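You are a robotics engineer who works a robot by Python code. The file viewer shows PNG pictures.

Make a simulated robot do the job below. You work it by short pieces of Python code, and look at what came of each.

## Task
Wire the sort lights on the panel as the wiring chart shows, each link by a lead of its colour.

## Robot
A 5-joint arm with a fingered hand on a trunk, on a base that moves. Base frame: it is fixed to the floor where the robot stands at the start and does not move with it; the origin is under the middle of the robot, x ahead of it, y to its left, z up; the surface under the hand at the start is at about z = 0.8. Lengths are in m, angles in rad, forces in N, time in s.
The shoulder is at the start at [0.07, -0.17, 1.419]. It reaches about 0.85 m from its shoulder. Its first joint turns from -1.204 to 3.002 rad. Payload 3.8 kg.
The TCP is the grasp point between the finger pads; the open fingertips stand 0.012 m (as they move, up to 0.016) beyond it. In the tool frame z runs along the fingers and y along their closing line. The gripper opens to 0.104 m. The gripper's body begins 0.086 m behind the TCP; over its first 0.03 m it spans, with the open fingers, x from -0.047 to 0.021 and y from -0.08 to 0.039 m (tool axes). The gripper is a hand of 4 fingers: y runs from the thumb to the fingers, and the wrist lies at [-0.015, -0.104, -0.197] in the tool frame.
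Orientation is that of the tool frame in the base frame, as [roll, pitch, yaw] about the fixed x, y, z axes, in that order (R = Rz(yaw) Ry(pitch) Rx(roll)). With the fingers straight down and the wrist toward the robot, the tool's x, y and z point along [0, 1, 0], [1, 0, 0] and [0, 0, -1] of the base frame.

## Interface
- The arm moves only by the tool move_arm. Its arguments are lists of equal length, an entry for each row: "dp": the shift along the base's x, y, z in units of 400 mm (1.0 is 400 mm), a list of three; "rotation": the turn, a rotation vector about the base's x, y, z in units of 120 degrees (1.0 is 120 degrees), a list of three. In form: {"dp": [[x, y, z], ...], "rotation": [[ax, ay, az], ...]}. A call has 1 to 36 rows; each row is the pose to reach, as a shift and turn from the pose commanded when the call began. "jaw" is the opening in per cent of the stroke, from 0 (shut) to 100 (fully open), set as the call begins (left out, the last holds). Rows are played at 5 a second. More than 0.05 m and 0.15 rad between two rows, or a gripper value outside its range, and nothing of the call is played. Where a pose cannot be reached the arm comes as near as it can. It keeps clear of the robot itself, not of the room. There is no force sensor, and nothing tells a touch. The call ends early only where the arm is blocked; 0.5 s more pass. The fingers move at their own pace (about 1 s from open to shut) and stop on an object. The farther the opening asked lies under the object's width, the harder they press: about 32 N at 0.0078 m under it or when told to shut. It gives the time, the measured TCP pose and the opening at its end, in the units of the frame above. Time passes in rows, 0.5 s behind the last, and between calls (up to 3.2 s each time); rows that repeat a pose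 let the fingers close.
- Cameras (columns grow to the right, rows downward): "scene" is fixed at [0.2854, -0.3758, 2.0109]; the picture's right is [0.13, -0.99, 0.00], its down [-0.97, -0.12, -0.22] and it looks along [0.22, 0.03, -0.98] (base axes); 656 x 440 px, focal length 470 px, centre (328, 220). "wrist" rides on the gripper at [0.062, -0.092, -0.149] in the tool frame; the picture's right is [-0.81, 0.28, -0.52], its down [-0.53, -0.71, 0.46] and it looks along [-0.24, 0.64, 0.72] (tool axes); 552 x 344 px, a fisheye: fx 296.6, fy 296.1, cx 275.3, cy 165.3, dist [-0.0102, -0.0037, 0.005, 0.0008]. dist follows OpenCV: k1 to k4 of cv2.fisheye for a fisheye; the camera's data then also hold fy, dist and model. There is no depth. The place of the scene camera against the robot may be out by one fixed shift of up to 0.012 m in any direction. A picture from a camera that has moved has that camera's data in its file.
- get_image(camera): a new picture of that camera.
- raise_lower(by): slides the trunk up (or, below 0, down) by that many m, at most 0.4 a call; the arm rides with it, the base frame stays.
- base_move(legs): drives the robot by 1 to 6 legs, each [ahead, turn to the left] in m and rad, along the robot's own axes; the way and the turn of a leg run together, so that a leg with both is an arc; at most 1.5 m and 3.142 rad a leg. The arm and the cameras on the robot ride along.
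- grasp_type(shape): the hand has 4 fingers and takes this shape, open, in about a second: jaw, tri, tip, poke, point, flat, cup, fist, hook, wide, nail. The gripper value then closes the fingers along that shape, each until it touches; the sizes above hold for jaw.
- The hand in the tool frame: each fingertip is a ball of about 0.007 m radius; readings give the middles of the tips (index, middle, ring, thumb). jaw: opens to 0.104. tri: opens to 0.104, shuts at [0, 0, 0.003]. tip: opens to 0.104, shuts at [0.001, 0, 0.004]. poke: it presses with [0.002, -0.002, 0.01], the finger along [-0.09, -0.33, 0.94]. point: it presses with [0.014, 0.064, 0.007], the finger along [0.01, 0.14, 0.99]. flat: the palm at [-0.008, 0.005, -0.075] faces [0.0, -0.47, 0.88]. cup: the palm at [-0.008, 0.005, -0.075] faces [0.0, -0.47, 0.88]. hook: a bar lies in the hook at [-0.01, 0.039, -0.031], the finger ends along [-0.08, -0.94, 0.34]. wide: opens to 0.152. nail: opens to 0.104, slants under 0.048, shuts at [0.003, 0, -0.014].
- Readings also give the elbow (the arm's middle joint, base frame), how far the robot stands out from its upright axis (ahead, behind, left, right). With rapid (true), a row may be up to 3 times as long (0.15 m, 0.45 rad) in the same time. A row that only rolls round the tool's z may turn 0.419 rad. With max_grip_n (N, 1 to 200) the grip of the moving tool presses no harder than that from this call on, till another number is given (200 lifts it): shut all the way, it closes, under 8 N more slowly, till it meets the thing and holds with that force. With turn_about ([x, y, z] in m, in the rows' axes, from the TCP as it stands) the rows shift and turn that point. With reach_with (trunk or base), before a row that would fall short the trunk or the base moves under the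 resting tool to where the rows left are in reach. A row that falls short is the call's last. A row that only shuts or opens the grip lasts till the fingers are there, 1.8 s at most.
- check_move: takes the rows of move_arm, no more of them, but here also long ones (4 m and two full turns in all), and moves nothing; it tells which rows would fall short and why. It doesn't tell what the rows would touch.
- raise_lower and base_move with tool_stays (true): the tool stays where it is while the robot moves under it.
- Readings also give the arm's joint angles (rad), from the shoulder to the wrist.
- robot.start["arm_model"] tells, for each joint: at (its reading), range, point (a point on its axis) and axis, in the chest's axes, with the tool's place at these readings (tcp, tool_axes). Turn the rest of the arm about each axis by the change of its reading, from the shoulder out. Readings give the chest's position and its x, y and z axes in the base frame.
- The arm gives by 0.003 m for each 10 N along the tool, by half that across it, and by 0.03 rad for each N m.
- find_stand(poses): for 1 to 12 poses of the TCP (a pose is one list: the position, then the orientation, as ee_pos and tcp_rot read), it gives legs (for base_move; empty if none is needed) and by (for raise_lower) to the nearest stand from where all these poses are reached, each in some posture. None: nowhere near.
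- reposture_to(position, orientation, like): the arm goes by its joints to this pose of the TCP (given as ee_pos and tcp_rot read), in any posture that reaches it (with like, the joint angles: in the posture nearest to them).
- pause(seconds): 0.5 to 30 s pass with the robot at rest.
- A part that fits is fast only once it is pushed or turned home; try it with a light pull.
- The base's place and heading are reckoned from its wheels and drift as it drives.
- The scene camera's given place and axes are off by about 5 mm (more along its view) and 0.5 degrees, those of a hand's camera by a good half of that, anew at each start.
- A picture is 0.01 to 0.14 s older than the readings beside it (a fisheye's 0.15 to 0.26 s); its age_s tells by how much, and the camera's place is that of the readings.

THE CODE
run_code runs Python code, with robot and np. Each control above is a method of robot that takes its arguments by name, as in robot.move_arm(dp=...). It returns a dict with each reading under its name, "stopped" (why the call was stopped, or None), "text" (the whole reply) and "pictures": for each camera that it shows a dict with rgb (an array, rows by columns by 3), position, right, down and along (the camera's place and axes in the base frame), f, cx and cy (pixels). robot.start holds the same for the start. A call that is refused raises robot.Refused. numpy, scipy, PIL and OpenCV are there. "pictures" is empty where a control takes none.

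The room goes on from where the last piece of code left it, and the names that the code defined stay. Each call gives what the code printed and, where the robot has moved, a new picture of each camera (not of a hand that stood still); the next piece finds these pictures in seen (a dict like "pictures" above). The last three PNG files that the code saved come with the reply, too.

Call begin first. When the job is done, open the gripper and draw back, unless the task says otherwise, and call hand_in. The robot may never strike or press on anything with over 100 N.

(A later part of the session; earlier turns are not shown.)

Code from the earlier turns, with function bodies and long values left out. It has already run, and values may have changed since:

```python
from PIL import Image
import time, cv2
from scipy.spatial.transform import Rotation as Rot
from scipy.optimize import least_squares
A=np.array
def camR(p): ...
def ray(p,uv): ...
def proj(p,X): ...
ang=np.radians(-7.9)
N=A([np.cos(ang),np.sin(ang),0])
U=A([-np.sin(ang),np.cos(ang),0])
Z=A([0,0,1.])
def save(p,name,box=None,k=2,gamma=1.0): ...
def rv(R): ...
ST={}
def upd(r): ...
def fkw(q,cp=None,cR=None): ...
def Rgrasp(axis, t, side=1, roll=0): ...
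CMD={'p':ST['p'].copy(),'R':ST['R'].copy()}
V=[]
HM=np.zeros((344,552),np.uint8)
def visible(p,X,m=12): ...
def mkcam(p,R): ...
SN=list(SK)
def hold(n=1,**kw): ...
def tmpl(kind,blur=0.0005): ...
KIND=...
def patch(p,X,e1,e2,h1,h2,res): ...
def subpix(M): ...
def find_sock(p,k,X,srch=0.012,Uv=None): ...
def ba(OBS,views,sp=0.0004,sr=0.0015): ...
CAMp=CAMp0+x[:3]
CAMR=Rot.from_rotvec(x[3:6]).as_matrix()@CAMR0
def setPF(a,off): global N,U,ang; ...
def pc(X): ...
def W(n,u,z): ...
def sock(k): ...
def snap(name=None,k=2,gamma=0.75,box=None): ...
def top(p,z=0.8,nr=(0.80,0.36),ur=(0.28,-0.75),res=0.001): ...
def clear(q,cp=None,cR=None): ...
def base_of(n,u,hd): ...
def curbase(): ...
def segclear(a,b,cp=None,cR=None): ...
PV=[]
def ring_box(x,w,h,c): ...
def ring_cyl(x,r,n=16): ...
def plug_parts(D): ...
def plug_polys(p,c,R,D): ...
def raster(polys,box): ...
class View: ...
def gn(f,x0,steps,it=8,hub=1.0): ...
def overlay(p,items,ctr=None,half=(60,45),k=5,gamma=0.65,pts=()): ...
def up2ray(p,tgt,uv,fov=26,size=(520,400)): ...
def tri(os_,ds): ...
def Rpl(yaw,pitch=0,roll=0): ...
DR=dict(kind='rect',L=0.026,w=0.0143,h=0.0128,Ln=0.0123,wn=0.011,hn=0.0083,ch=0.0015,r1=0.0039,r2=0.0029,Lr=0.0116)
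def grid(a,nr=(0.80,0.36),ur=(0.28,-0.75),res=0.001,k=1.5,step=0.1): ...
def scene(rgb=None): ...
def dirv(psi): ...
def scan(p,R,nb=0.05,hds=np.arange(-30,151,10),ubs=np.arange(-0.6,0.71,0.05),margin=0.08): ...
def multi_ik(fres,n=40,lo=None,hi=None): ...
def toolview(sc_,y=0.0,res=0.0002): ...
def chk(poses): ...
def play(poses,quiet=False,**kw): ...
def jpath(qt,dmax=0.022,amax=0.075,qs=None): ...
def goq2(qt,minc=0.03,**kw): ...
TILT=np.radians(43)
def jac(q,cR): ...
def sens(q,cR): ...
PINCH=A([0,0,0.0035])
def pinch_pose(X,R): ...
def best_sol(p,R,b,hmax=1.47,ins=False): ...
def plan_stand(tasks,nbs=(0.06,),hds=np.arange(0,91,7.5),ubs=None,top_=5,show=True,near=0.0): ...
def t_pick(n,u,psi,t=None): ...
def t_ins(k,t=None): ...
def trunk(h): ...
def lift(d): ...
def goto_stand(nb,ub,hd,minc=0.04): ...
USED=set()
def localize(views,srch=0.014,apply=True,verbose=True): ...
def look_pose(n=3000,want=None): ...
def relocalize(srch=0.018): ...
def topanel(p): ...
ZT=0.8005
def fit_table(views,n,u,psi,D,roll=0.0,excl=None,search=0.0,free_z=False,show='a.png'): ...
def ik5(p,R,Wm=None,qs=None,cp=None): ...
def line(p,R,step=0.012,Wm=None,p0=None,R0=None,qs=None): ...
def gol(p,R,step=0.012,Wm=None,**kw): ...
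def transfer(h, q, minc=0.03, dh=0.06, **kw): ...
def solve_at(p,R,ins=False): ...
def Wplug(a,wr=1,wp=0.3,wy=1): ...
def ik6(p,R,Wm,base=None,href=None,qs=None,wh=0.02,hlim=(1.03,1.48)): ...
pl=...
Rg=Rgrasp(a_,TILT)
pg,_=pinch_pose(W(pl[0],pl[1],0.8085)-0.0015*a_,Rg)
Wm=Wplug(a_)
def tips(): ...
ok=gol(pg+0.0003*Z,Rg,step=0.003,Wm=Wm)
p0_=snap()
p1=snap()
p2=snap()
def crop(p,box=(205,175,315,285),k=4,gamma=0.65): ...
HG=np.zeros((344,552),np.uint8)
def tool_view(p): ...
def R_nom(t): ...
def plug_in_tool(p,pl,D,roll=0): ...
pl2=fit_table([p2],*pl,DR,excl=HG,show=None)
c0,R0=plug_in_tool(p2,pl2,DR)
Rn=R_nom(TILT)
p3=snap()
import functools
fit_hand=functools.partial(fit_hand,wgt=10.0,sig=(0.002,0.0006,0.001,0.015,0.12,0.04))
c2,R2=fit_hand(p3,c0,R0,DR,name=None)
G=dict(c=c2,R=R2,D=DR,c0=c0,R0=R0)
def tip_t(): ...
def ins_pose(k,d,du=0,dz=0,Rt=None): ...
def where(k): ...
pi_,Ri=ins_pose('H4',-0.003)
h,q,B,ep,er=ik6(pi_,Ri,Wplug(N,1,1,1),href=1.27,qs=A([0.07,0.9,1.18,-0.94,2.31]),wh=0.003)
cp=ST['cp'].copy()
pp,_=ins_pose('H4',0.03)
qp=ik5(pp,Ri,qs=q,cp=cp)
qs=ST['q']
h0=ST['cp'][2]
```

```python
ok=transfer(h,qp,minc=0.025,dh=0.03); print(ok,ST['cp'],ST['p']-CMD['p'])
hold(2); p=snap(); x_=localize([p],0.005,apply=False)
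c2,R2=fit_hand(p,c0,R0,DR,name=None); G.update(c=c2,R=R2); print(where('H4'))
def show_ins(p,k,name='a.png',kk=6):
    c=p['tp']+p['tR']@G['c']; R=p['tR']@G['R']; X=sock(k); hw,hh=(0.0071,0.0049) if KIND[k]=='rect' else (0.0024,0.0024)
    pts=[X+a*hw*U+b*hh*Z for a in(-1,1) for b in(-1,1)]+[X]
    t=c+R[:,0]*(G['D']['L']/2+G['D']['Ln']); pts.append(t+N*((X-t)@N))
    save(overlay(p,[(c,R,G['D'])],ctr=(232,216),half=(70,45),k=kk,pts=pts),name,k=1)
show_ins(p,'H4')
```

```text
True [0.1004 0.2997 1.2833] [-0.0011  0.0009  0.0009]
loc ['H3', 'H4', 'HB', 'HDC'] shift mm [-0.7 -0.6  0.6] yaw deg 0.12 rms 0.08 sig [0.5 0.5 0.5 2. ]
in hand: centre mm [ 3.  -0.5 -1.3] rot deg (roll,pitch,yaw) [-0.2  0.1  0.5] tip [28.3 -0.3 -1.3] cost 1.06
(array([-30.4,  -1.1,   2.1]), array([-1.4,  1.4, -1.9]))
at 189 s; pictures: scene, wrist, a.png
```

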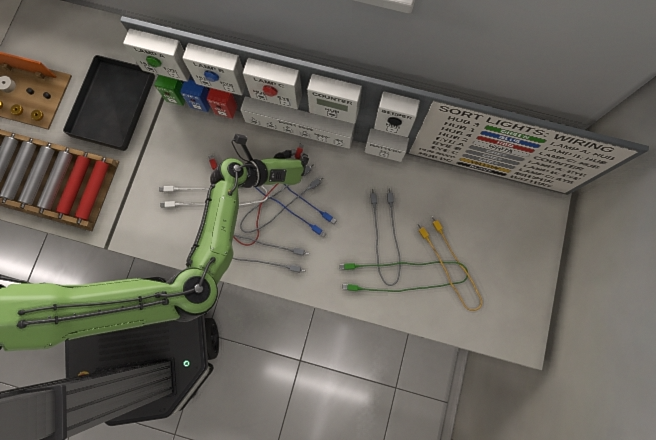

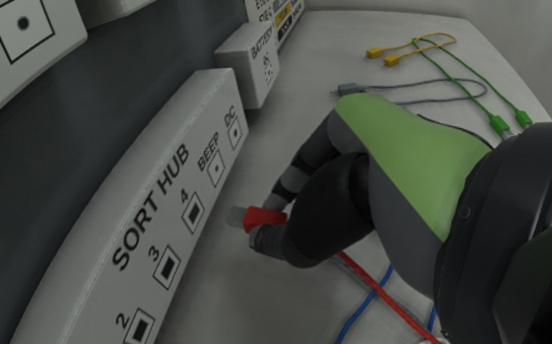

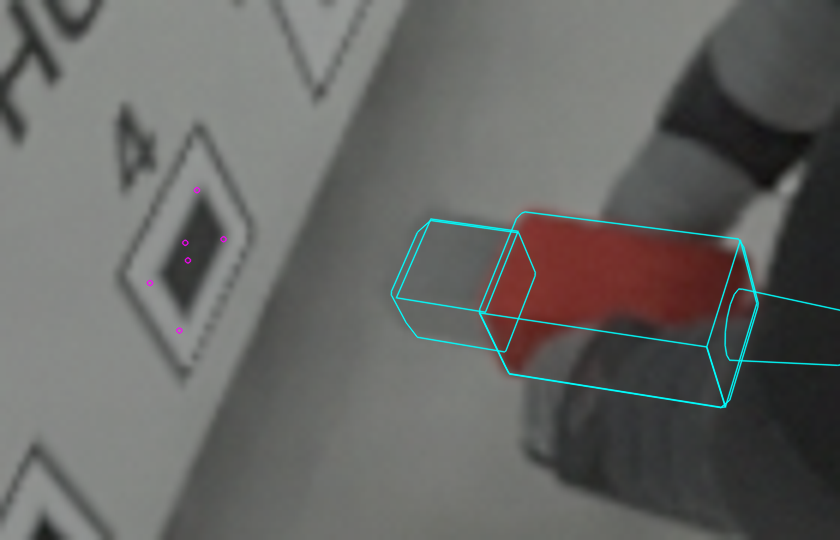

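```python
def sock_rel(p,k0,srch=0.004):
    ob=[]
    for k in SN:
        if k in USED: continue
        X=sock(k); d=X-p['position']; dist=np.linalg.norm(d)
        if d@N/dist<0.2 or dist>0.36: continue
        f=find_sock(p,k,X,srch)
        if f and f[1]>0.6: ob.append((k,f[0]))
    if not ob: print('no socket seen'); return sock(k0)
    X0=A([sock(o[0]) for o in ob]); uv=A([o[1] for o in ob]); ctr=sock(k0)
    def f(x):
        X=ctr+Rot.from_rotvec(x[3:]).apply(X0-ctr)+x[:3]
        return np.r_[((proj(p,X)-uv)/0.15).ravel(),x[:3]/A([0.001,0.001,0.0007]),x[3:]/0.003]
    o=least_squares(f,np.zeros(6),loss='soft_l1',f_scale=2,x_scale=0.001); x=o.x
    print(' seen',[o_[0] for o_ in ob],'shift',np.round([x[:3]@N*1e3,x[:3]@U*1e3,x[2]*1e3],1))
    return ctr+x[:3]
def measure(k,fit=True):
    p=snap(); X=sock_rel(p,k)
    if fit:
        c,R=fit_hand(p,G['c0'],G['R0'],G['D'],name=None); G.update(c=c,R=R)
    t=ST['p']+ST['R']@tip_t()-X; e=rv(np.stack([N,U,Z],1).T@ST['R']@G['R']); t=A([t@N,t@U,t[2]])
    print(' tip to socket mm (n,u,z)',np.round(t*1e3,1),'angles',np.round(np.degrees(e),1)); return p,t,e
def nudge(dn,du,dz,rot=None,step=0.004,Wm=None,**kw):
    # shift the plug's tip, optionally turning about it
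    tipw=CMD['p']+CMD['R']@tip_t(); R1=CMD['R'] if rot is None else Rot.from_rotvec(np.stack([N,U,Z],1)@rot).as_matrix()@CMD['R']
    d=dn*N+du*U+dz*Z; n=max(1,int(np.ceil(np.linalg.norm(d)/step))); w=rv(R1@CMD['R'].T); n=max(n,int(np.ceil(np.linalg.norm(w)/0.05))); out=[]; q=ST['q']; tt=tip_t(); R0=CMD['R']; Wm=Wplug(N,1,1,1) if Wm is None else Wm
    for k in range(1,n+1):
        Rk=Rot.from_rotvec(w*k/n).as_matrix()@R0; tk=tipw+d*k/n; B=Rk
        for _ in range(2): q=ik5(tk-B@tt,Rk,Wm,q); B=fkw(q)[1]
        out.append((tk-B@tt,B))
    return play(out,**kw)
localize([p],0.004,verbose=False)
p,t,e=measure('H4'); nudge(-0.012-t[0],-t[1],-t[2],-e*0.8)
p,t,e=measure('H4'); nudge(-0.003-t[0],-t[1],-t[2],-e*0.5)
p,t,e=measure('H4'); show_ins(p,'H4'); print(ST['err'])
```

```text
seen ['H3', 'H4', 'HB', 'HDC'] shift [ 0.1 -0.1  0.5]
in hand: centre mm [ 3.2 -0.7 -1.6] rot deg (roll,pitch,yaw) [-0.2  0.8 -0.1] tip [28.5 -0.8 -1.9] cost 1.14
 tip to socket mm (n,u,z) [-29.6  -0.8   1.1] angles [-1.4  2.1 -2.6]
 seen ['H3', 'H4', 'HB', 'HDC'] shift [ 0.5 -0.5 -0.4]
in hand: centre mm [ 3.  -0.2 -1.6] rot deg (roll,pitch,yaw) [-0.4 -0.2 -1.1] tip [28.3 -0.6 -1.6] cost 1.25
 tip to socket mm (n,u,z) [-12.9  -0.6  -0.6] angles [-0.4 -0.6 -1.6]
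 seen ['H3', 'H4'] shift [ 1.   0.2 -1.1]
in hand: centre mm [ 3.  -0.2 -1.6] rot deg (roll,pitch,yaw) [-0.1 -4.4  1.7] tip [28.2  0.5  0.4] cost 1.45
 tip to socket mm (n,u,z) [-3.1  1.6  1.8] angles [ 0.1 -4.7  2.2]
[-0.0008  0.0007 -0.0019]
at 194 s; pictures: scene, wrist, a.png
```

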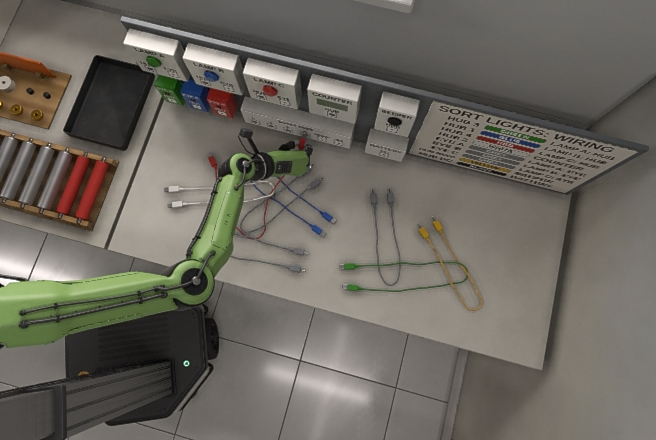

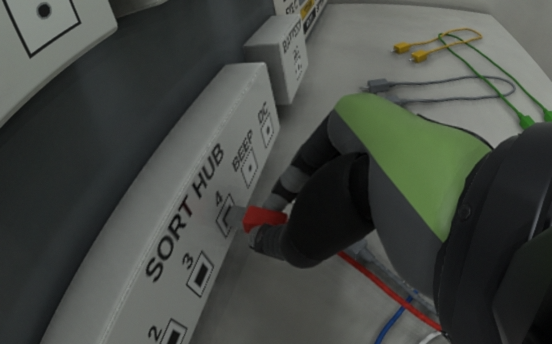

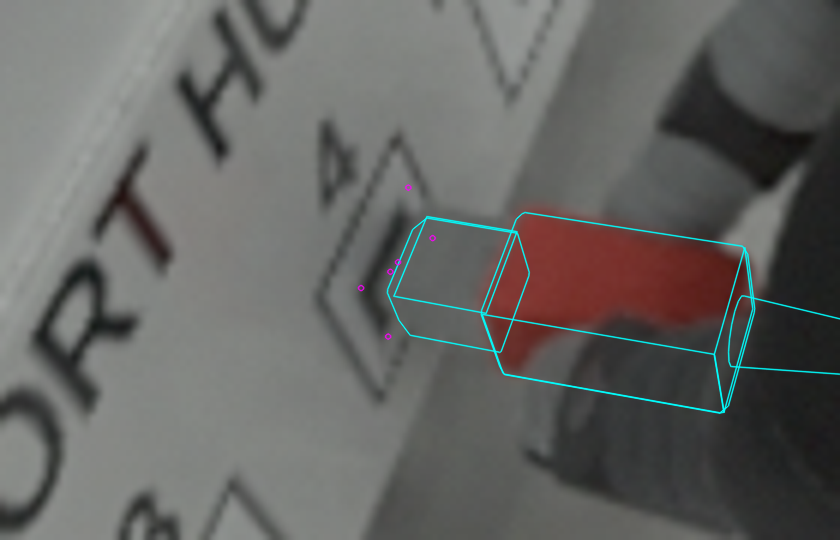

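```python
Rn=R_nom(TILT); G.update(c=PINCH+Rn@A([0.003,-0.0003,-0.0015]),R=Rn@Rot.from_rotvec(np.radians([-0.2,0,0.3])).as_matrix())
nudge(0.007,-0.0003,0,step=0.002); print(pc(ST['p'])-pc(CMD['p']),ST['r']['fingertips'])
p=snap(); print(where('H4')); show_ins(p,'H4')
```

```text
[[-0.0042 -0.0019 -0.0003]] [[0.0013, 0.0106, 0.0038], [-0.0081, -0.0022, -0.0592], [-0.0258, -0.0035, -0.0653], [0.0014, -0.0127, 0.0033]]
(array([ 1.7, -1.8,  0.4]), array([-0. , -0. ,  0.7]))
at 196 s; pictures: scene, wrist, a.png
```

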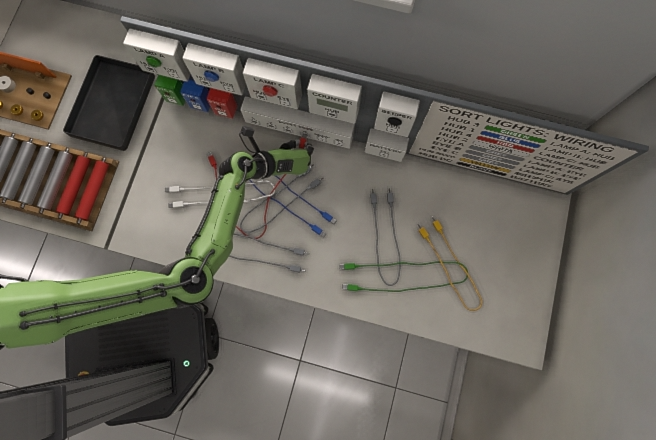

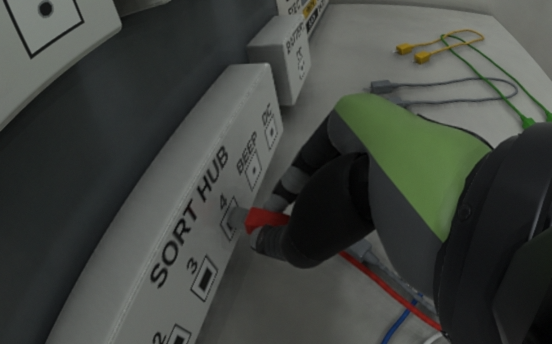

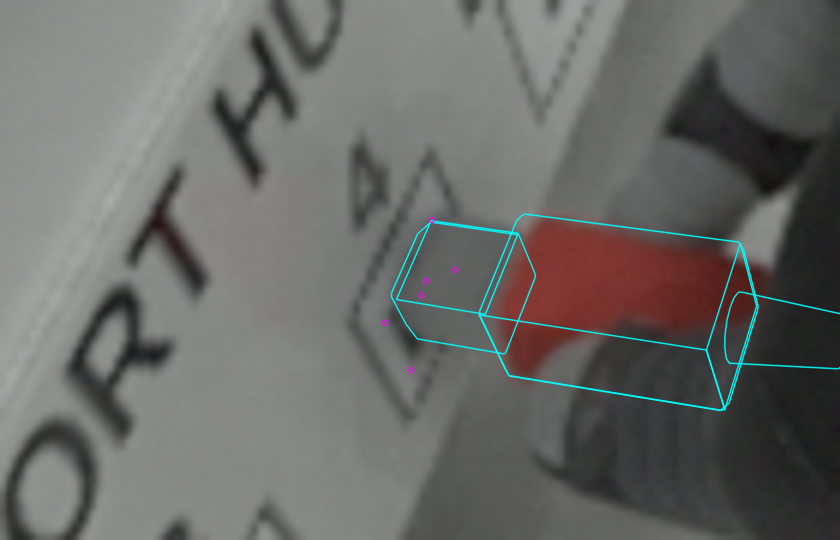

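```python
pc_=V[-1]; pb_=V[-2]
nudge(-0.014,0,0,step=0.004); p=snap(); print(pc(ST['p'])-pc(CMD['p']),ST['r']['fingertips'])
def enh(p,box=(210,192,294,248),k=9):
    a=p['rgb'][box[1]:box[3],box[0]:box[2]].astype(float); lo,hi=np.percentile(a,1),np.percentile(a,99.5)
    a=(255*np.clip((a-lo)/(hi-lo),0,1)**0.85).astype(np.uint8); return cv2.resize(a,None,fx=k,fy=k,interpolation=cv2.INTER_CUBIC)
save(np.vstack([np.hstack([enh(V[-4]),enh(pb_)]),np.hstack([enh(pc_),enh(p)])]),'a.png',k=1)
```

```text
[[-0.0009  0.0006 -0.0005]] [[0.0004, 0.0112, 0.0041], [-0.0081, -0.0022, -0.0592], [-0.025, -0.0038, -0.0658], [0.0049, -0.0131, 0.003]]
at 200 s; pictures: scene, wrist, a.png
```

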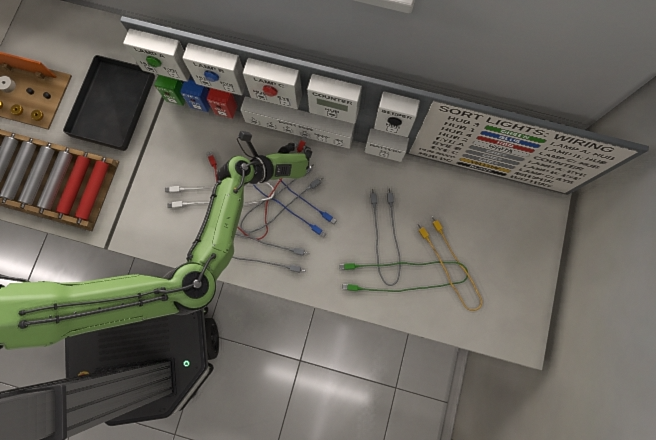

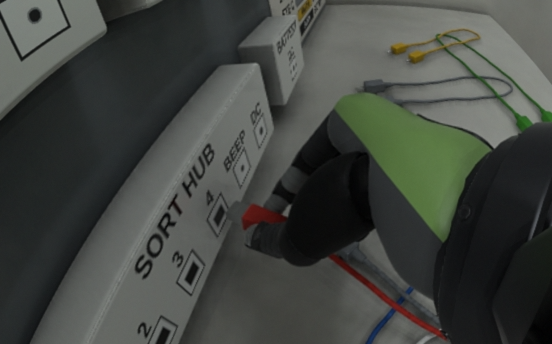

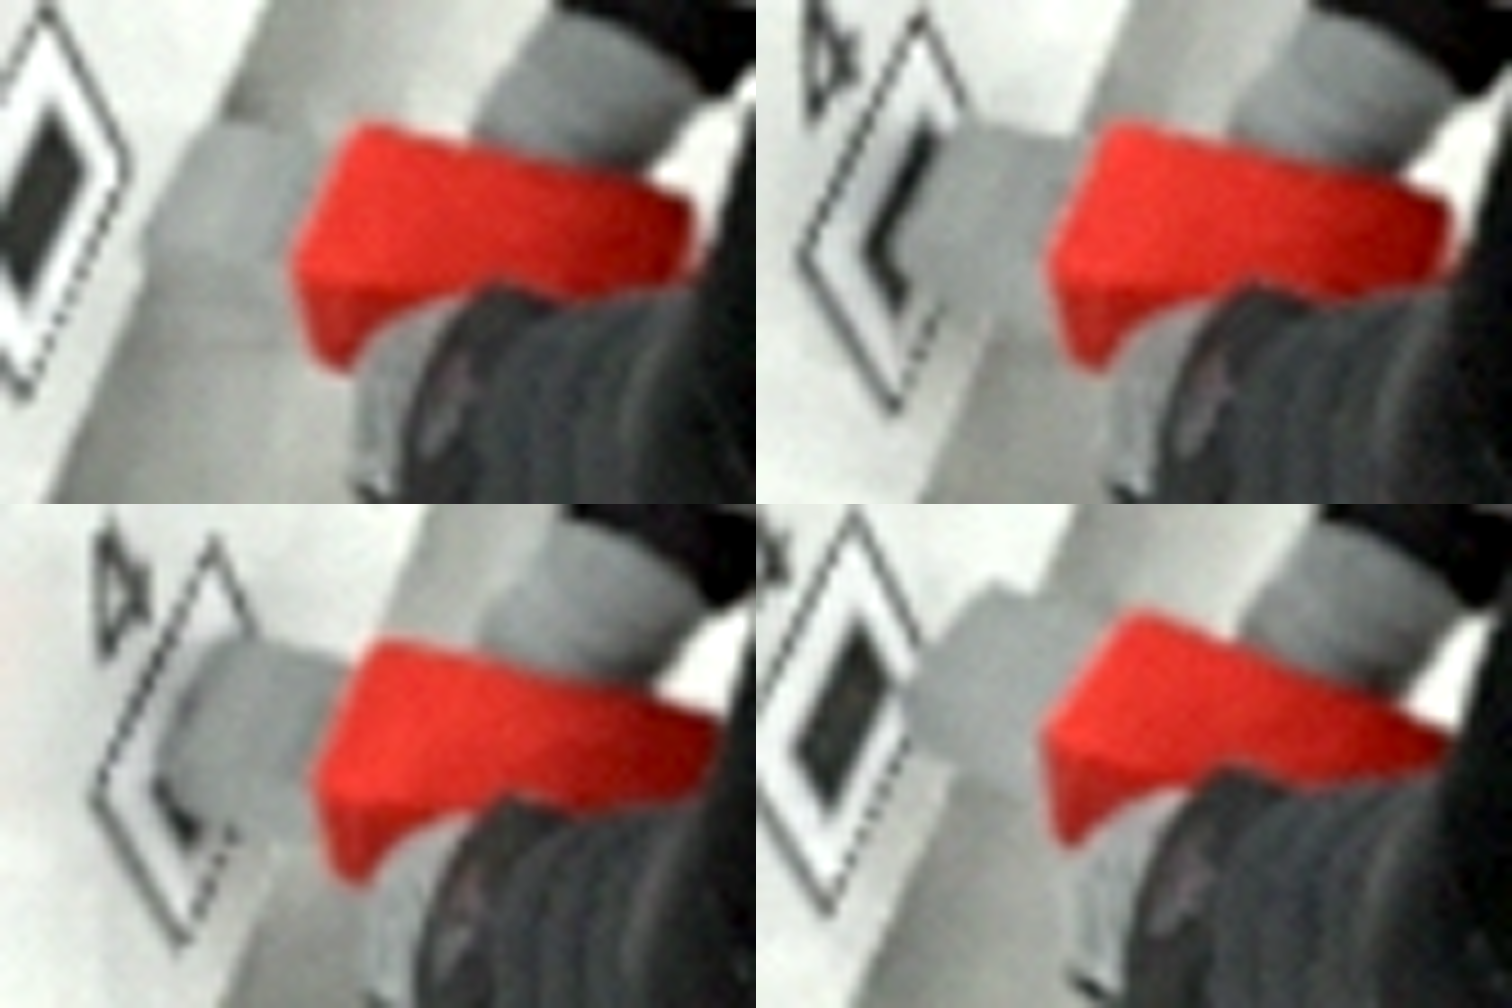

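```python
def redness(p): a=p['rgb'].astype(np.float32); return (a[...,0]-a[...,1])/(a.sum(2)+30)
def cont(p,box=(225,195,295,245),k=10):
    r_=cv2.resize(redness(p)[box[1]:box[3],box[0]:box[2]],None,fx=k,fy=k,interpolation=cv2.INTER_CUBIC)
    return cv2.findContours((r_>0.14).astype(np.uint8),cv2.RETR_EXTERNAL,cv2.CHAIN_APPROX_NONE)[0]
im=np.full((500,700,3),255,np.uint8)
for p_,col in ((p2,(0,0,0)),(p3,(0,160,0)),(V[-4],(0,0,255)),(pb_,(255,0,255)),(pc_,(255,0,0))): cv2.drawContours(im,cont(p_),-1,col,1)
Xn=None
pv=topanel(PV[1]); uv=proj(pv,A([0.6489,0.0652,0.807])+0.02*A([np.cos(.47),np.sin(.47),0]))[0].astype(int)
b=enh(PV[1],box=(uv[0]-35,uv[1]-25,uv[0]+35,uv[1]+25),k=10)
save(np.hstack([im,b]),'a.png',k=1)
```

```text
at 200 s; pictures: a.png
```

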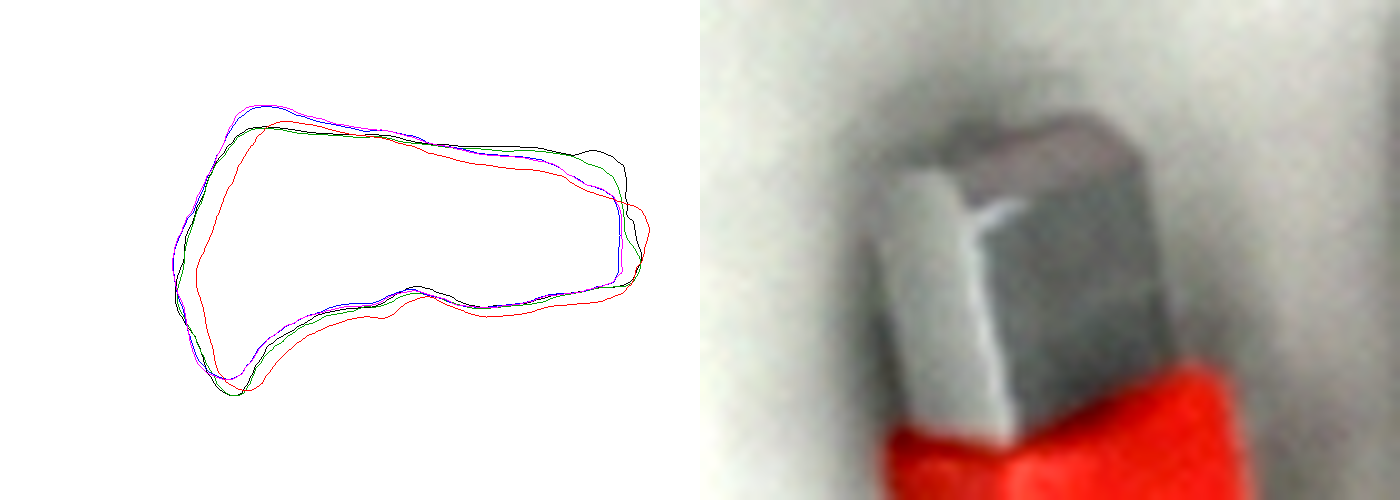

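```python
nudge(-0.012,0,0)
a_=dirv(0); Rg=Rgrasp(a_,TILT); pg,_=pinch_pose(W(0.712,-0.095,0.809),Rg)
h,q,B,ep,er=ik6(pg,Rg,Wplug(a_),wh=0.003); print(h,q,ep,er,ST['cp'])
ok=gol(pg+0.045*Z,Rg,Wm=Wplug(a_)); print(ok,np.degrees(Wplug(a_,1,1,1)@rv(ST['R']@Rg.T)))
p=snap('a.png',k=2); print(ST['r']['fingertips'])
```

```text
1.2090793610707011 [-0.1708  0.9658  1.5491 -1.1824  2.5164] 3.3357708215930646e-10 [0.     0.0002 0.    ] [0.1019 0.3004 1.2828]
True [0.551  3.9806 0.2875]
[[0.0004, 0.0112, 0.0041], [-0.0081, -0.0022, -0.0592], [-0.025, -0.0038, -0.0658], [-0.0002, -0.013, 0.0026]]
at 203 s; pictures: scene, wrist, a.png
```

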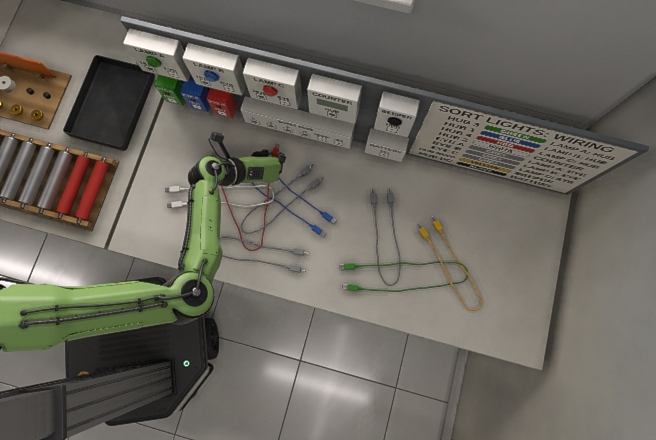

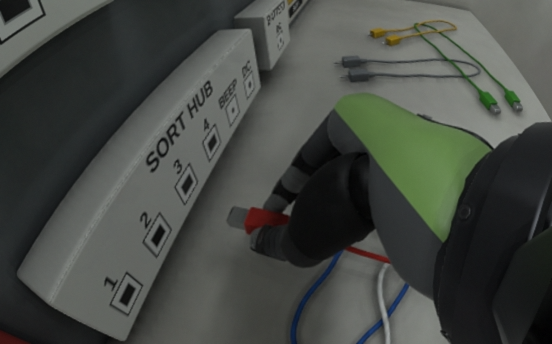

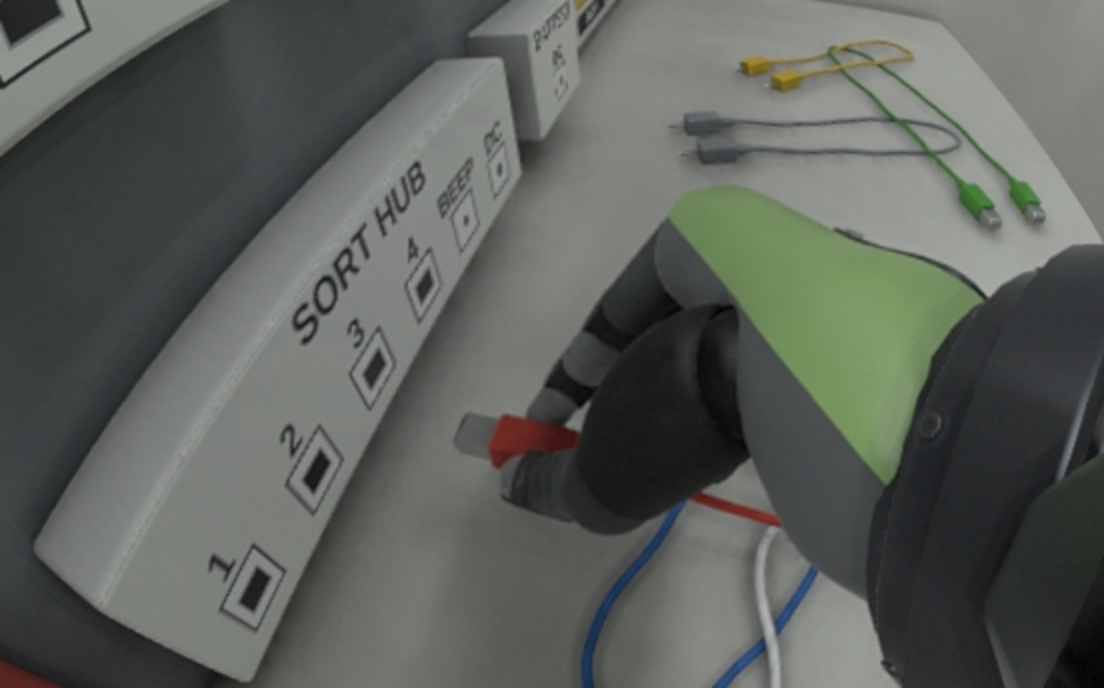

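```python
import itertools
def _dirs():
    out=[]
    for i in range(3):
        for s_ in(-1,1): v=np.zeros(3); v[i]=s_; out.append(v)
    for i,j in((0,1),(0,2),(1,2)):
        for a in(-1,1):
            for b in(-1,1):
                for th in(np.pi/6,np.pi/3): v=np.zeros(3); v[i]=a*np.cos(th); v[j]=b*np.sin(th); out.append(v)
    for s_ in itertools.product((-1,1),repeat=3): out.append(A(s_)/np.sqrt(3))
    return A(out)
BD=_dirs(); CA=np.arange(14)*2*np.pi/14
def cone(x0,r0,x1,r1,caps=True):
    sl=(r1-r0)/(x1-x0); n=np.stack([np.full(14,-sl),np.cos(CA),np.sin(CA)],1); d=np.full(14,r0-sl*x0); k=np.sqrt(1+sl*sl); n,d=n/k,d/k
    if caps: n=np.vstack([n,[[1,0,0],[-1,0,0]]]); d=np.r_[d,max(x0,x1),-min(x0,x1)]
    return n,d
def polytopes(D):
    L=D['L']/2; hb=A([L,D['w']/2,D['h']/2])-D['rho']; P=[(BD,np.abs(BD)@hb+D['rho'])]; xt=L+D['Ln']
    if D['kind']=='rect':
        ch,cw=D['ch'],D['cw']; n=[[1,0,0],[-1,0,0]]; d=[xt,-L+0.001]
        for ax,hw in((1,D['wn']/2),(2,D['hn']/2)):
            for s_ in(-1,1):
                v=np.zeros(3); v[ax]=s_; n.append(v); d.append(hw)
                v=np.zeros(3); v[ax]=s_*ch; v[0]=cw; v/=np.linalg.norm(v); n.append(v); d.append(v[0]*(xt-ch)+abs(v[ax])*hw)
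        for a in(-1,1):
            for b in(-1,1): n.append(A([0,a,b])/np.sqrt(2)); d.append((D['wn']/2+D['hn']/2-0.0005)/np.sqrt(2))
        P.append((A(n,float),A(d)))
    else:
        n1,d1=cone(L-0.001,D['wn']/2,xt,D['wn']/2); n2,d2=cone(xt-D['ch'],D['wn']/2,xt,D['wn']/2-D['cw'],False); P.append((np.vstack([n1,n2]),np.r_[d1,d2]))
    P.append(cone(-L-D['Lr'],D['r2'],-L+0.001,D['r1'])); return P
def trace(o,dirs,P):
    tb=np.full(len(dirs),9.,np.float32); part=np.full(len(dirs),-1); nrm=np.zeros((len(dirs),3),np.float32)
    for k,(n,d) in enumerate(P):
        n=n.astype(np.float32); den=dirs@n.T; den[np.abs(den)<1e-7]=1e-7; t=(d-n@o).astype(np.float32)/den; fr=den<0
        te=np.where(fr,t,-9); i=te.argmax(1); te=te[np.arange(len(te)),i]; tx=np.where(fr,9,t).min(1)
        hit=(te<tx)&(te<tb); tb[hit]=te[hit]; part[hit]=k; nrm[hit]=n[i[hit]]
    return tb,part,nrm
def ycc(rgb):
    a=np.sqrt(rgb.astype(np.float32)/255)*40; y=a@A([0.3,0.59,0.11],np.float32); return np.stack([y,(a[...,0]-y)*0.7,(a[...,2]-y)*0.7],-1)
BLUR=[0.55,1.0]
class View:
    def __init__(s_,p,c,R,D,excl=None,pad=5,ss=3):
        s_.p=p; po=plug_polys(p,c,R,D); uv=np.vstack([u for _,u in po]); H_,W_=p['rgb'].shape[:2]; s_.ss=ss
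        s_.box=b=(max(int(uv[:,0].min())-pad-3,0),max(int(uv[:,1].min())-pad-3,0),min(int(uv[:,0].max())+pad+4,W_),min(int(uv[:,1].max())+pad+4,H_)); s_.sz=sz=(b[2]-b[0],b[3]-b[1])
        m=cv2.resize((raster(po,b)>0).astype(np.float32),sz,interpolation=cv2.INTER_AREA)>0.3
        m=cv2.dilate(m.astype(np.uint8),cv2.getStructuringElement(cv2.MORPH_ELLIPSE,(2*pad+1,2*pad+1)))
        xb=-D['L']/2-D['Lr']; cord=np.vstack([ring_cyl(xb-0.001,0.003),ring_cyl(xb-0.012,0.006)])
        cv2.fillConvexPoly(m,np.round(cv2.convexHull(proj(p,c+cord@R.T).astype(np.float32))[:,0]-b[:2]).astype(np.int32),0)
        if excl is not None: m[excl[b[1]:b[3],b[0]:b[2]]>0]=0
        s_.m=m>0; s_.I=ycc(p['rgb'][b[1]:b[3],b[0]:b[2]])[s_.m].astype(float)
        yy,xx=np.nonzero(s_.m); xx=(xx-xx.mean())/20; yy=(yy-yy.mean())/20; s_.poly=np.stack([1+0*xx,xx,yy,xx*xx,xx*yy,yy*yy],1)
        act=cv2.resize(cv2.dilate(m,np.ones((5,5),np.uint8)),None,fx=ss,fy=ss,interpolation=cv2.INTER_NEAREST)>0; s_.act=act; yy,xx=np.nonzero(act)
        jr=np.random.default_rng(1).uniform(-.35,.35,(len(xx),2))
        s_.dirs=ray(p,np.stack([(xx+0.5+jr[:,0])/ss-0.5+b[0],(yy+0.5+jr[:,1])/ss-0.5+b[1]],1)).astype(np.float32); s_.idx=(yy//ss)*sz[0]+xx//ss
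        ft=A([[a*D['L']/2,b_*D['w']/2,-D['h']/2] for a in(-1,1) for b_ in(-1,1)]) if abs(R[2,2])>0.7 else A([[a*D['L']/2,-np.sign(R[2,1])*D['w']/2,b_*D['h']/2] for a in(-1,1) for b_ in(-1,1)])
        f=cv2.resize((raster([(1,cv2.convexHull(proj(p,c+ft@R.T).astype(np.float32))[:,0].astype(float))],b)>0).astype(np.float32),sz,interpolation=cv2.INTER_AREA); s_.sh=cv2.GaussianBlur(f,(0,0),5)[s_.m]
    def res(s_,c,R,D,shadow=True,img=False):
        o=R.T@(s_.p['position']-c); dirs=s_.dirs@R.astype(np.float32); t,part,n=trace(o,dirs,polytopes(D)); sg=np.sign(o)
        xs=(o[0]+t*dirs[:,0])/0.013; n2=n*n; near=(n*sg)>0; F=[part<0]
        b_=part==0; F+=[b_*n2[:,i]*near[:,i] for i in range(3)]+[b_*(n2*~near).sum(1),b_*xs,b_*xs*xs]
        b_=part==1; F+=[b_*n2[:,i]*near[:,i] for i in range(3)]+[b_*(n2*~near).sum(1)]
        b_=part==2; F+=[b_,b_*n[:,1],b_*n[:,2]]
        sz=s_.sz; C=np.stack([np.bincount(s_.idx,f,sz[0]*sz[1]) for f in F],1).reshape(sz[1],sz[0],-1).astype(np.float32)/s_.ss**2; out=[]; fit=[]
        for bl,chs in((BLUR[0],[0]),(BLUR[1],[1,2])):
            Cb=cv2.GaussianBlur(C,(0,0),bl)[s_.m]; bg=Cb[:,:1]
            M=np.hstack([bg*s_.poly,Cb[:,1:]]+([bg*s_.sh[:,None]] if shadow else [])); I=s_.I[:,chs]
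            co=np.linalg.solve(M.T@M+1e-2*np.eye(M.shape[1]),M.T@I); out.append(M@co-I); fit.append(M@co)
        if img:
            a=np.zeros((sz[1],sz[0]*2,3)); 
            for j,y in enumerate((np.hstack(fit),s_.I)):
                r_=y[:,0]+y[:,1]/0.7; bl=y[:,0]+y[:,2]/0.7; g_=(y[:,0]-0.3*r_-0.11*bl)/0.59; a[:,j*sz[0]:(j+1)*sz[0]][s_.m]=np.stack([r_,g_,bl],1)
            return (np.clip(a/34,0,1)**1.6*255).astype(np.uint8)
        return np.hstack(out).ravel()
DR.update(rho=0.0013,cw=0.001,ch=0.002,w=0.0145,h=0.013)
keys=['L','w','h','rho','Ln','wn','hn','ch','cw','r1','r2','Lr']
pvs=[topanel(p) for p in PV]
def shifted(v,base_dirs,d): v.dirs=(base_dirs+np.cross(camR(v.p)@A([d[0],d[1],0]),base_dirs)).astype(np.float32)
pose=A([0.6489,0.0652,0.807,np.radians(27)]); dims=A([DR[k] for k in keys]); sh=np.zeros((5,2)); t0=time.time()
vs=[View(p,pose[:3],Rpl(pose[3]),DR,HM) for p in pvs]; bd=[v.dirs.copy() for v in vs]
for rep in range(3):
    D=dict(DR,**dict(zip(keys,dims)))
    for i,v in enumerate(vs):
        def f(d): shifted(v,bd[i],d); return v.res(pose[:3],Rpl(pose[3]),D)
        sh[i],_=gn(f,sh[i],[0.0015]*2,it=3); shifted(v,bd[i],sh[i])
    def f(x):
        D=dict(DR,**dict(zip(keys,x[1:]))); return np.concatenate([v.res(pose[:3],Rpl(x[0]),D) for v in vs])
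    x,cst=gn(f,np.r_[pose[3],dims],[0.02]+[4e-4]*12,it=3); pose[3]=x[0]; dims=x[1:]
    print(round(np.degrees(x[0]),1),{k:round(float(v)*1e3,2) for k,v in zip(keys,dims)},round(cst,3),round(time.time()-t0))
D=dict(DR,**dict(zip(keys,dims))); print(sh*296)
for bl in ([0.45,1.0],[0.7,1.0],[0.85,1.0],[0.7,0.7],[0.7,1.3]):
    BLUR[:]=bl; print(bl,np.mean(f(x)**2))
ims=[cv2.resize(v.res(pose[:3],Rpl(pose[3]),D,img=True),None,fx=4,fy=4,interpolation=cv2.INTER_CUBIC) for v in vs[:3]]; Hh=max(a.shape[0] for a in ims)
save(np.hstack([np.pad(a,((0,Hh-a.shape[0]),(0,0),(0,0))) for a in ims]),'a.png',k=1)
```

```text
33.6 {'L': 26.94, 'w': 15.4, 'h': 13.87, 'rho': 2.33, 'Ln': 11.73, 'wn': 10.49, 'hn': 7.69, 'ch': 1.66, 'cw': 1.55, 'r1': 4.7, 'r2': 2.88, 'Lr': 13.86} 0.277 19
33.9 {'L': 26.75, 'w': 15.06, 'h': 13.7, 'rho': 2.22, 'Ln': 11.43, 'wn': 10.12, 'hn': 7.55, 'ch': 0.29, 'cw': 0.45, 'r1': 4.64, 'r2': 1.84, 'Lr': 16.59} 0.237 35
34.1 {'L': 26.8, 'w': 14.97, 'h': 13.71, 'rho': 2.16, 'Ln': 11.66, 'wn': 10.06, 'hn': 7.7, 'ch': 0.44, 'cw': 0.68, 'r1': 4.76, 'r2': 1.28, 'Lr': 18.86} 0.233 53
[[-0.483  -0.7543]
 [ 0.1834 -0.2619]
 [ 0.3421  0.2796]
 [ 2.1244  0.7583]
 [-1.9777 -1.4635]]
[0.45, 1.0] 0.36579046515340574
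[0.7, 1.0] 0.3461901065074625
[0.85, 1.0] 0.3422337025252566
[0.7, 0.7] 0.3554898159422506
[0.7, 1.3] 0.34434147721879765
at 203 s; pictures: a.png
```

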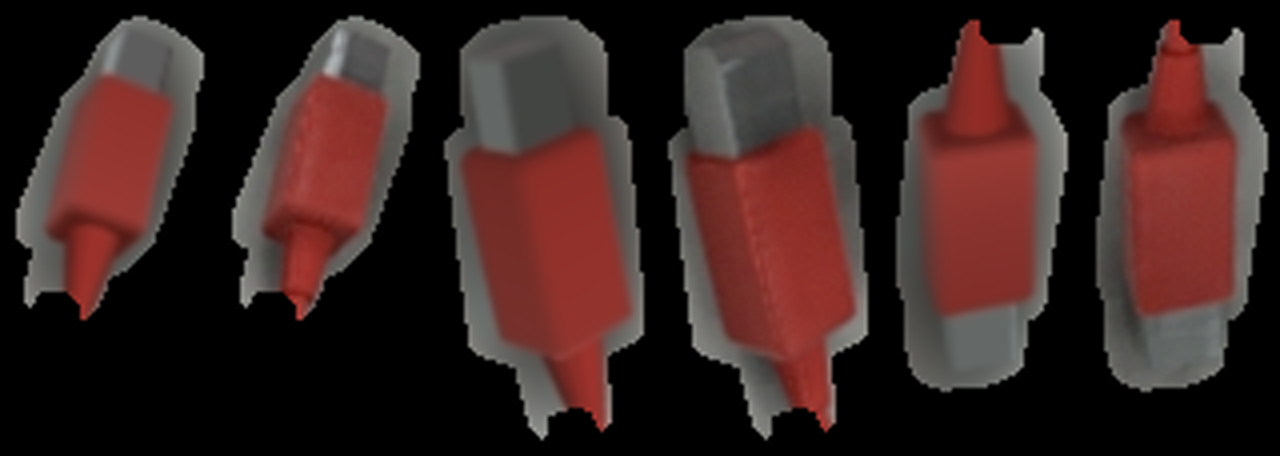

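```python
BLUR[:]=[0.7,1.1]
DR.update(L=0.0266,w=0.0149,h=0.0136,rho=0.002,Ln=0.012,wn=0.0103,hn=0.0079,ch=0.002,cw=0.0008,r1=0.0042,r2=0.0028,Lr=0.012)
keys=['L','w','h','rho','wn','hn','r1','r2']; dims=A([DR[k] for k in keys])
vs=[View(p,pose[:3],Rpl(pose[3]),DR,HM) for p in pvs]; bd=[v.dirs.copy() for v in vs]
for i,v in enumerate(vs): shifted(v,bd[i],sh[i])
def f(x):
    D=dict(DR,**dict(zip(keys,x[1:]))); return np.concatenate([v.res(pose[:3],Rpl(x[0]),D) for v in vs])
x,cst=gn(f,np.r_[pose[3],dims],[0.02]+[4e-4]*8,it=4); print({k:round(float(v)*1e3,2) for k,v in zip(keys,x[1:])},cst)
DR.update({k:float(v) for k,v in zip(keys,x[1:])})
def fit_hand(p,c0,R0,D,sig=(0.0015,0.0005,0.0008,0.015,0.2,0.06),name=None,wgt=4.0,verbose=True,x0=None,excl=None):
    v_=tool_view(p); x=np.zeros(6) if x0 is None else A(x0); sig=A(sig); Rn=R_nom(TILT)
    def pose(x):
        Q=Rn@Rot.from_rotvec(x[3:]).as_matrix()@Rn.T; return PINCH+Q@(c0-PINCH)+Rn@x[:3],Q@R0
    for rep in range(2):
        v=View(v_,*pose(x),D,HG if excl is None else excl,pad=3)
        x,cst=gn(lambda x:np.r_[v.res(*pose(x),D,False),np.repeat(x/sig,100)*wgt/10],x,[3e-4]*3+[0.025]*3,it=6)
    c,R=pose(x); tip=c+R[:,0]*(D['L']/2+D['Ln'])
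    if verbose: print('in hand: centre',np.round(Rn.T@(c-PINCH)*1e3,1),'roll,pitch,yaw',np.round(np.degrees(rv(Rn.T@R)),1),'tip',np.round(Rn.T@(tip-PINCH)*1e3,1),'cost',round(cst,2))
    if name: save(overlay(v_,[(c,R,D)],ctr=(258,222),half=(48,36),k=6),name,k=1)
    ST['fx']=x; ST['fv']=v
    return c,R
pl2=fit_table([p2],0.6708,0.0286,36,DR,excl=HG,show=None); c0,R0=plug_in_tool(p2,pl2,DR); print('table',Rn.T@(c0-PINCH)*1e3,np.degrees(rv(Rn.T@R0)))
i3=[i for i,v in enumerate(V) if v is p3][0]; ims=[]; t0=time.time()
for p_ in [p2]+V[i3:]:
    c,R=fit_hand(p_,c0,R0,DR); ims.append(overlay(tool_view(p_),[(c,R,DR)],ctr=(255,220),half=(40,28),k=5))
print(time.time()-t0)
while len(ims)%3: ims.append(ims[0]*0)
save(np.vstack([np.hstack(ims[i:i+3]) for i in range(0,len(ims),3)]),'a.png',k=1)
```

```text
{'L': 26.83, 'w': 15.03, 'h': 13.73, 'rho': 2.19, 'wn': 10.61, 'hn': 8.36, 'r1': 4.66, 'r2': 2.58} 0.24083696923106934
plug [0.6703 0.0288 0.8074] 34.6 cost 0.23
table [ 0.5844  0.5146 -1.4304] [-0.1596 -0.9436  0.8196]
in hand: centre [ 2.   0.5 -1.3] roll,pitch,yaw [-0.3 -0.5 -0.2] tip [27.4  0.4 -1.1] cost 0.21
in hand: centre [ 2.   0.4 -1.3] roll,pitch,yaw [-0.1 -1.7 -0. ] tip [27.4  0.4 -0.6] cost 0.33
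in hand: centre [ 2.5  0.2 -0.8] roll,pitch,yaw [-0.1 -1.7 -1.2] tip [27.9 -0.3 -0. ] cost 0.21
in hand: centre [ 2.4  0.2 -0.8] roll,pitch,yaw [-0.3 -3.9 -1.1] tip [27.7 -0.2  0.9] cost 0.22
in hand: centre [ 2.5  0.3 -1. ] roll,pitch,yaw [-0.3 -5.7 -1.5] tip [27.8 -0.3  1.5] cost 0.24
in hand: centre [ 2.3  0.5 -0.9] roll,pitch,yaw [-0.1 -6.7 -0.8] tip [27.5  0.2  2.1] cost 0.28
in hand: centre [ 1.1  0.6 -1.6] roll,pitch,yaw [-0.2 -8.2 -0. ] tip [26.3  0.6  2. ] cost 0.2
in hand: centre [ 3.1  0.4 -1.3] roll,pitch,yaw [ -0.2 -11.8  -6.9] tip [27.8 -2.6  3.9] cost 0.37
in hand: centre [ 1.7  0.6 -1.3] roll,pitch,yaw [-0.4 -7.   0.7] tip [26.9  0.9  1.8] cost 0.32
17.286924839019775
at 203 s; pictures: a.png
```

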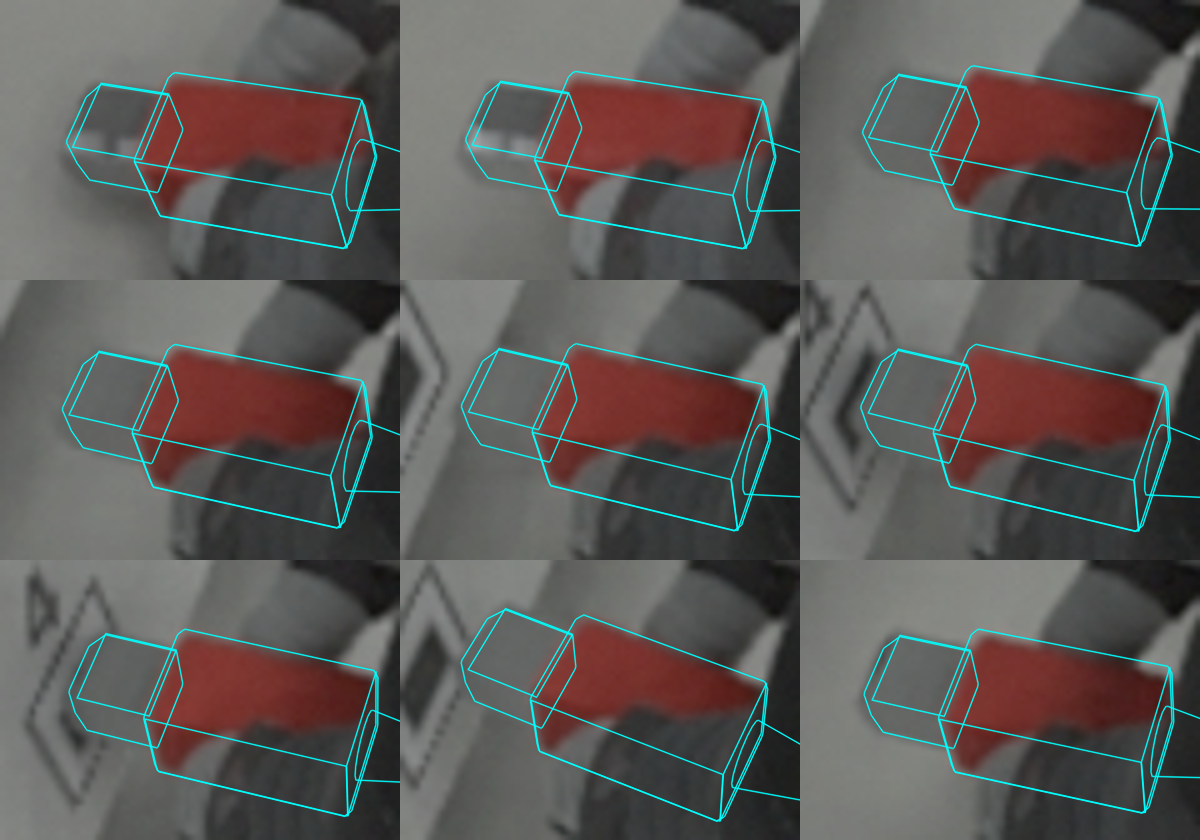

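```python
def fit_hand(p,c0,R0,D,sig=(0.0015,0.0005,0.0008,0.015,0.2,0.05),name=None,wgt=3.0,verbose=True,x0=None,excl=None):
    v_=tool_view(p); x=np.zeros(6) if x0 is None else A(x0); sig=A(sig); Rn=R_nom(TILT)
    def pose(x):
        Q=Rn@Rot.from_rotvec(x[3:]).as_matrix()@Rn.T; return PINCH+Q@(c0-PINCH)+Rn@x[:3],Q@R0
    r_=Rn.T@(PINCH+0.01*Rn[:,0]-CAMp); r_/=np.linalg.norm(r_); e2=np.cross(r_,[1,0,0]); e2/=np.linalg.norm(e2); e1=np.cross(e2,r_)
    B=np.zeros((6,6)); B[:3,0]=e1*4e-4; B[:3,1]=e2*4e-4; B[:3,2]=r_*2.5e-3; B[3,3]=0.08; B[4:,4]=r_[1:]/np.linalg.norm(r_[1:])*0.03; B[4:,5]=e2[1:]*0.1
    y=np.linalg.solve(B,x)
    for rep in range(2):
        v=View(v_,*pose(B@y),D,HG if excl is None else excl,pad=3,ss=4 if rep else 3)
        y,cst=gn(lambda y:np.r_[v.res(*pose(B@y),D,False),np.repeat(B@y/sig,100)*wgt/10],y,np.ones(6),it=6)
    x=B@y; c,R=pose(x); tip=c+R[:,0]*(D['L']/2+D['Ln'])
    if verbose: print('in hand: centre',np.round(Rn.T@(c-PINCH)*1e3,1),'roll,pitch,yaw',np.round(np.degrees(rv(Rn.T@R)),1),'tip',np.round(Rn.T@(tip-PINCH)*1e3,1),'cost',round(cst,2))
    if name: save(overlay(v_,[(c,R,D)],ctr=(258,222),half=(48,36),k=6),name,k=1)
    ST['fx']=x; ST['fv']=v
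    return c,R
c0=PINCH+Rn@A([0.002,0.0004,-0.0013]); R0=Rn.copy()
for p_ in [p2]+V[i3:i3+4]+V[-1:]: c,R=fit_hand(p_,c0,R0,DR)
G.update(c=c,R=R,c0=c0,R0=R0,D=DR)
pi_,Ri=ins_pose('H4',-0.003); h,q,B,ep,er=ik6(pi_,Ri,Wplug(N,1,1,1),wh=0.003); print(h,q,ep,er,ST['cp'])
```

```text
in hand: centre [ 2.2  0.3 -1.5] roll,pitch,yaw [-0.2 -0.4 -0.1] tip [27.6  0.3 -1.3] cost 0.2
in hand: centre [ 2.3  0.2 -1.3] roll,pitch,yaw [ 0.3 -0.  -0.6] tip [27.7 -0.1 -1.3] cost 0.32
in hand: centre [ 3.  -0.1 -0.6] roll,pitch,yaw [ 0.1  2.9 -2.3] tip [28.4 -1.1 -1.9] cost 0.19
in hand: centre [ 2.8  0.1 -0.8] roll,pitch,yaw [ 0.2 -0.9 -2.1] tip [28.2 -0.9 -0.4] cost 0.2
in hand: centre [ 2.8  0.1 -1.1] roll,pitch,yaw [ 0.  -4.3 -1.9] tip [28.1 -0.7  0.8] cost 0.23
in hand: centre [ 2.   0.5 -1.1] roll,pitch,yaw [-0.3 -4.2 -0.3] tip [27.3  0.4  0.8] cost 0.32
1.3094961202519022 [ 0.123   0.8542  1.018  -0.8693  2.22  ] 1.2480119571207367e-10 [-0. -0. -0.] [0.1019 0.3004 1.2828]
at 203 s; pictures: none, as the robot has not moved
```

```python
print(lift(0.015))
pp,Ri=ins_pose('H4',0.03); print(gol(pp,Ri,Wm=Wplug(N,1,1,1)))
hold(2); p,t,e=measure('H4'); nudge(-0.012-t[0],-t[1],-t[2],-e*0.8); hold(1)
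p,t,e=measure('H4'); save(enh(p),'a.png',k=1); print(ST['r']['fingertips'])
```

```text
True
True
 seen ['H3', 'H4', 'HB', 'HDC'] shift [ 0.1 -0.2 -0.1]
in hand: centre [ 1.8  0.4 -1.4] roll,pitch,yaw [ 0.1 -5.2 -1.4] tip [27.1 -0.2  0.9] cost 0.28
 tip to socket mm (n,u,z) [-31.8   0.   -0.6] angles [-1.4 -1.9 -1.6]
 seen ['H3', 'H4', 'HB', 'HDC'] shift [ 0.2 -0.3 -0.4]
in hand: centre [ 2.   0.5 -1.4] roll,pitch,yaw [-0.1 -9.1 -2.1] tip [27.1 -0.4  2.6] cost 0.3
 tip to socket mm (n,u,z) [-12.   -1.    1.1] angles [-1.7 -4.8 -1.5]
[[0.0004, 0.0112, 0.0041], [-0.0081, -0.0022, -0.0592], [-0.025, -0.0038, -0.0658], [-0.0002, -0.013, 0.0026]]
at 211 s; pictures: scene, wrist, a.png
```

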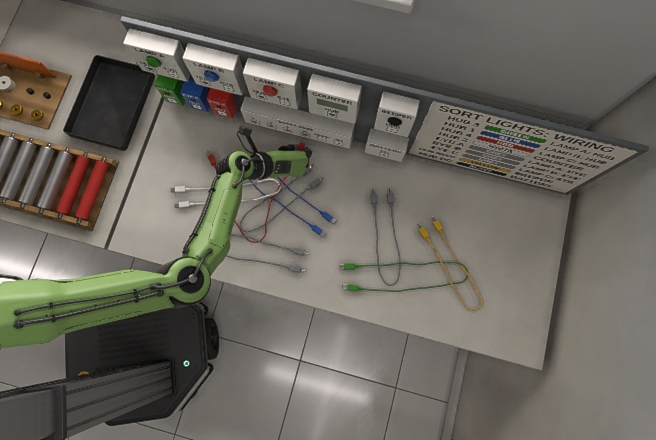

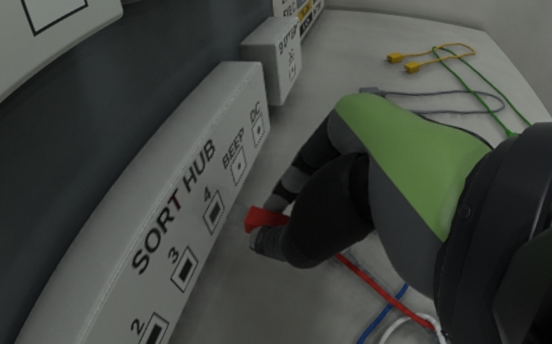

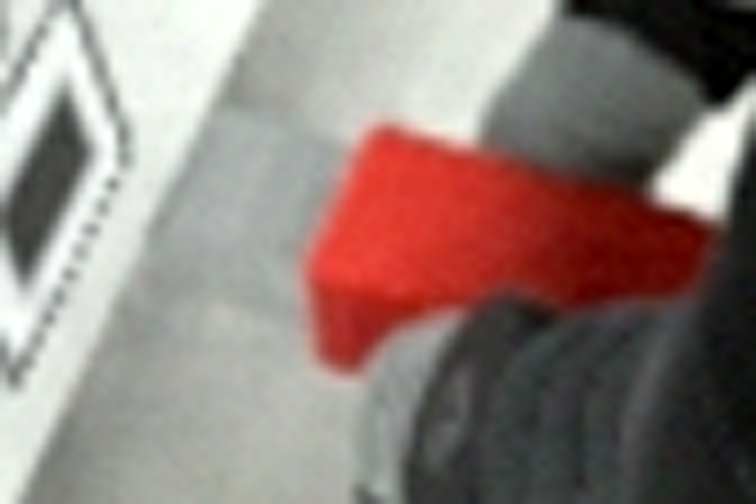

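```python
pa=V[-1]; upd(robot.pause(seconds=8)); pb=snap()
hold(4,jaw=0,max_grip_n=200); pcc=snap(); print(ST['r']['grip_width'],ST['r']['fingertips'])
upd(robot.pause(seconds=5)); pd=snap()
im=np.full((500,700,3),255,np.uint8)
for p_,col in ((V[-5],(0,160,0)),(pa,(0,0,0)),(pb,(0,0,255)),(pcc,(255,0,255)),(pd,(255,0,0))): cv2.drawContours(im,cont(p_),-1,col,1)
save(im,'a.png',k=1)
```

```text
0.0105 [[0.0004, 0.0112, 0.0041], [-0.0081, -0.0022, -0.0592], [-0.0253, -0.0037, -0.0659], [0.0003, -0.0123, 0.0029]]
at 228 s; pictures: scene, wrist, a.png
```

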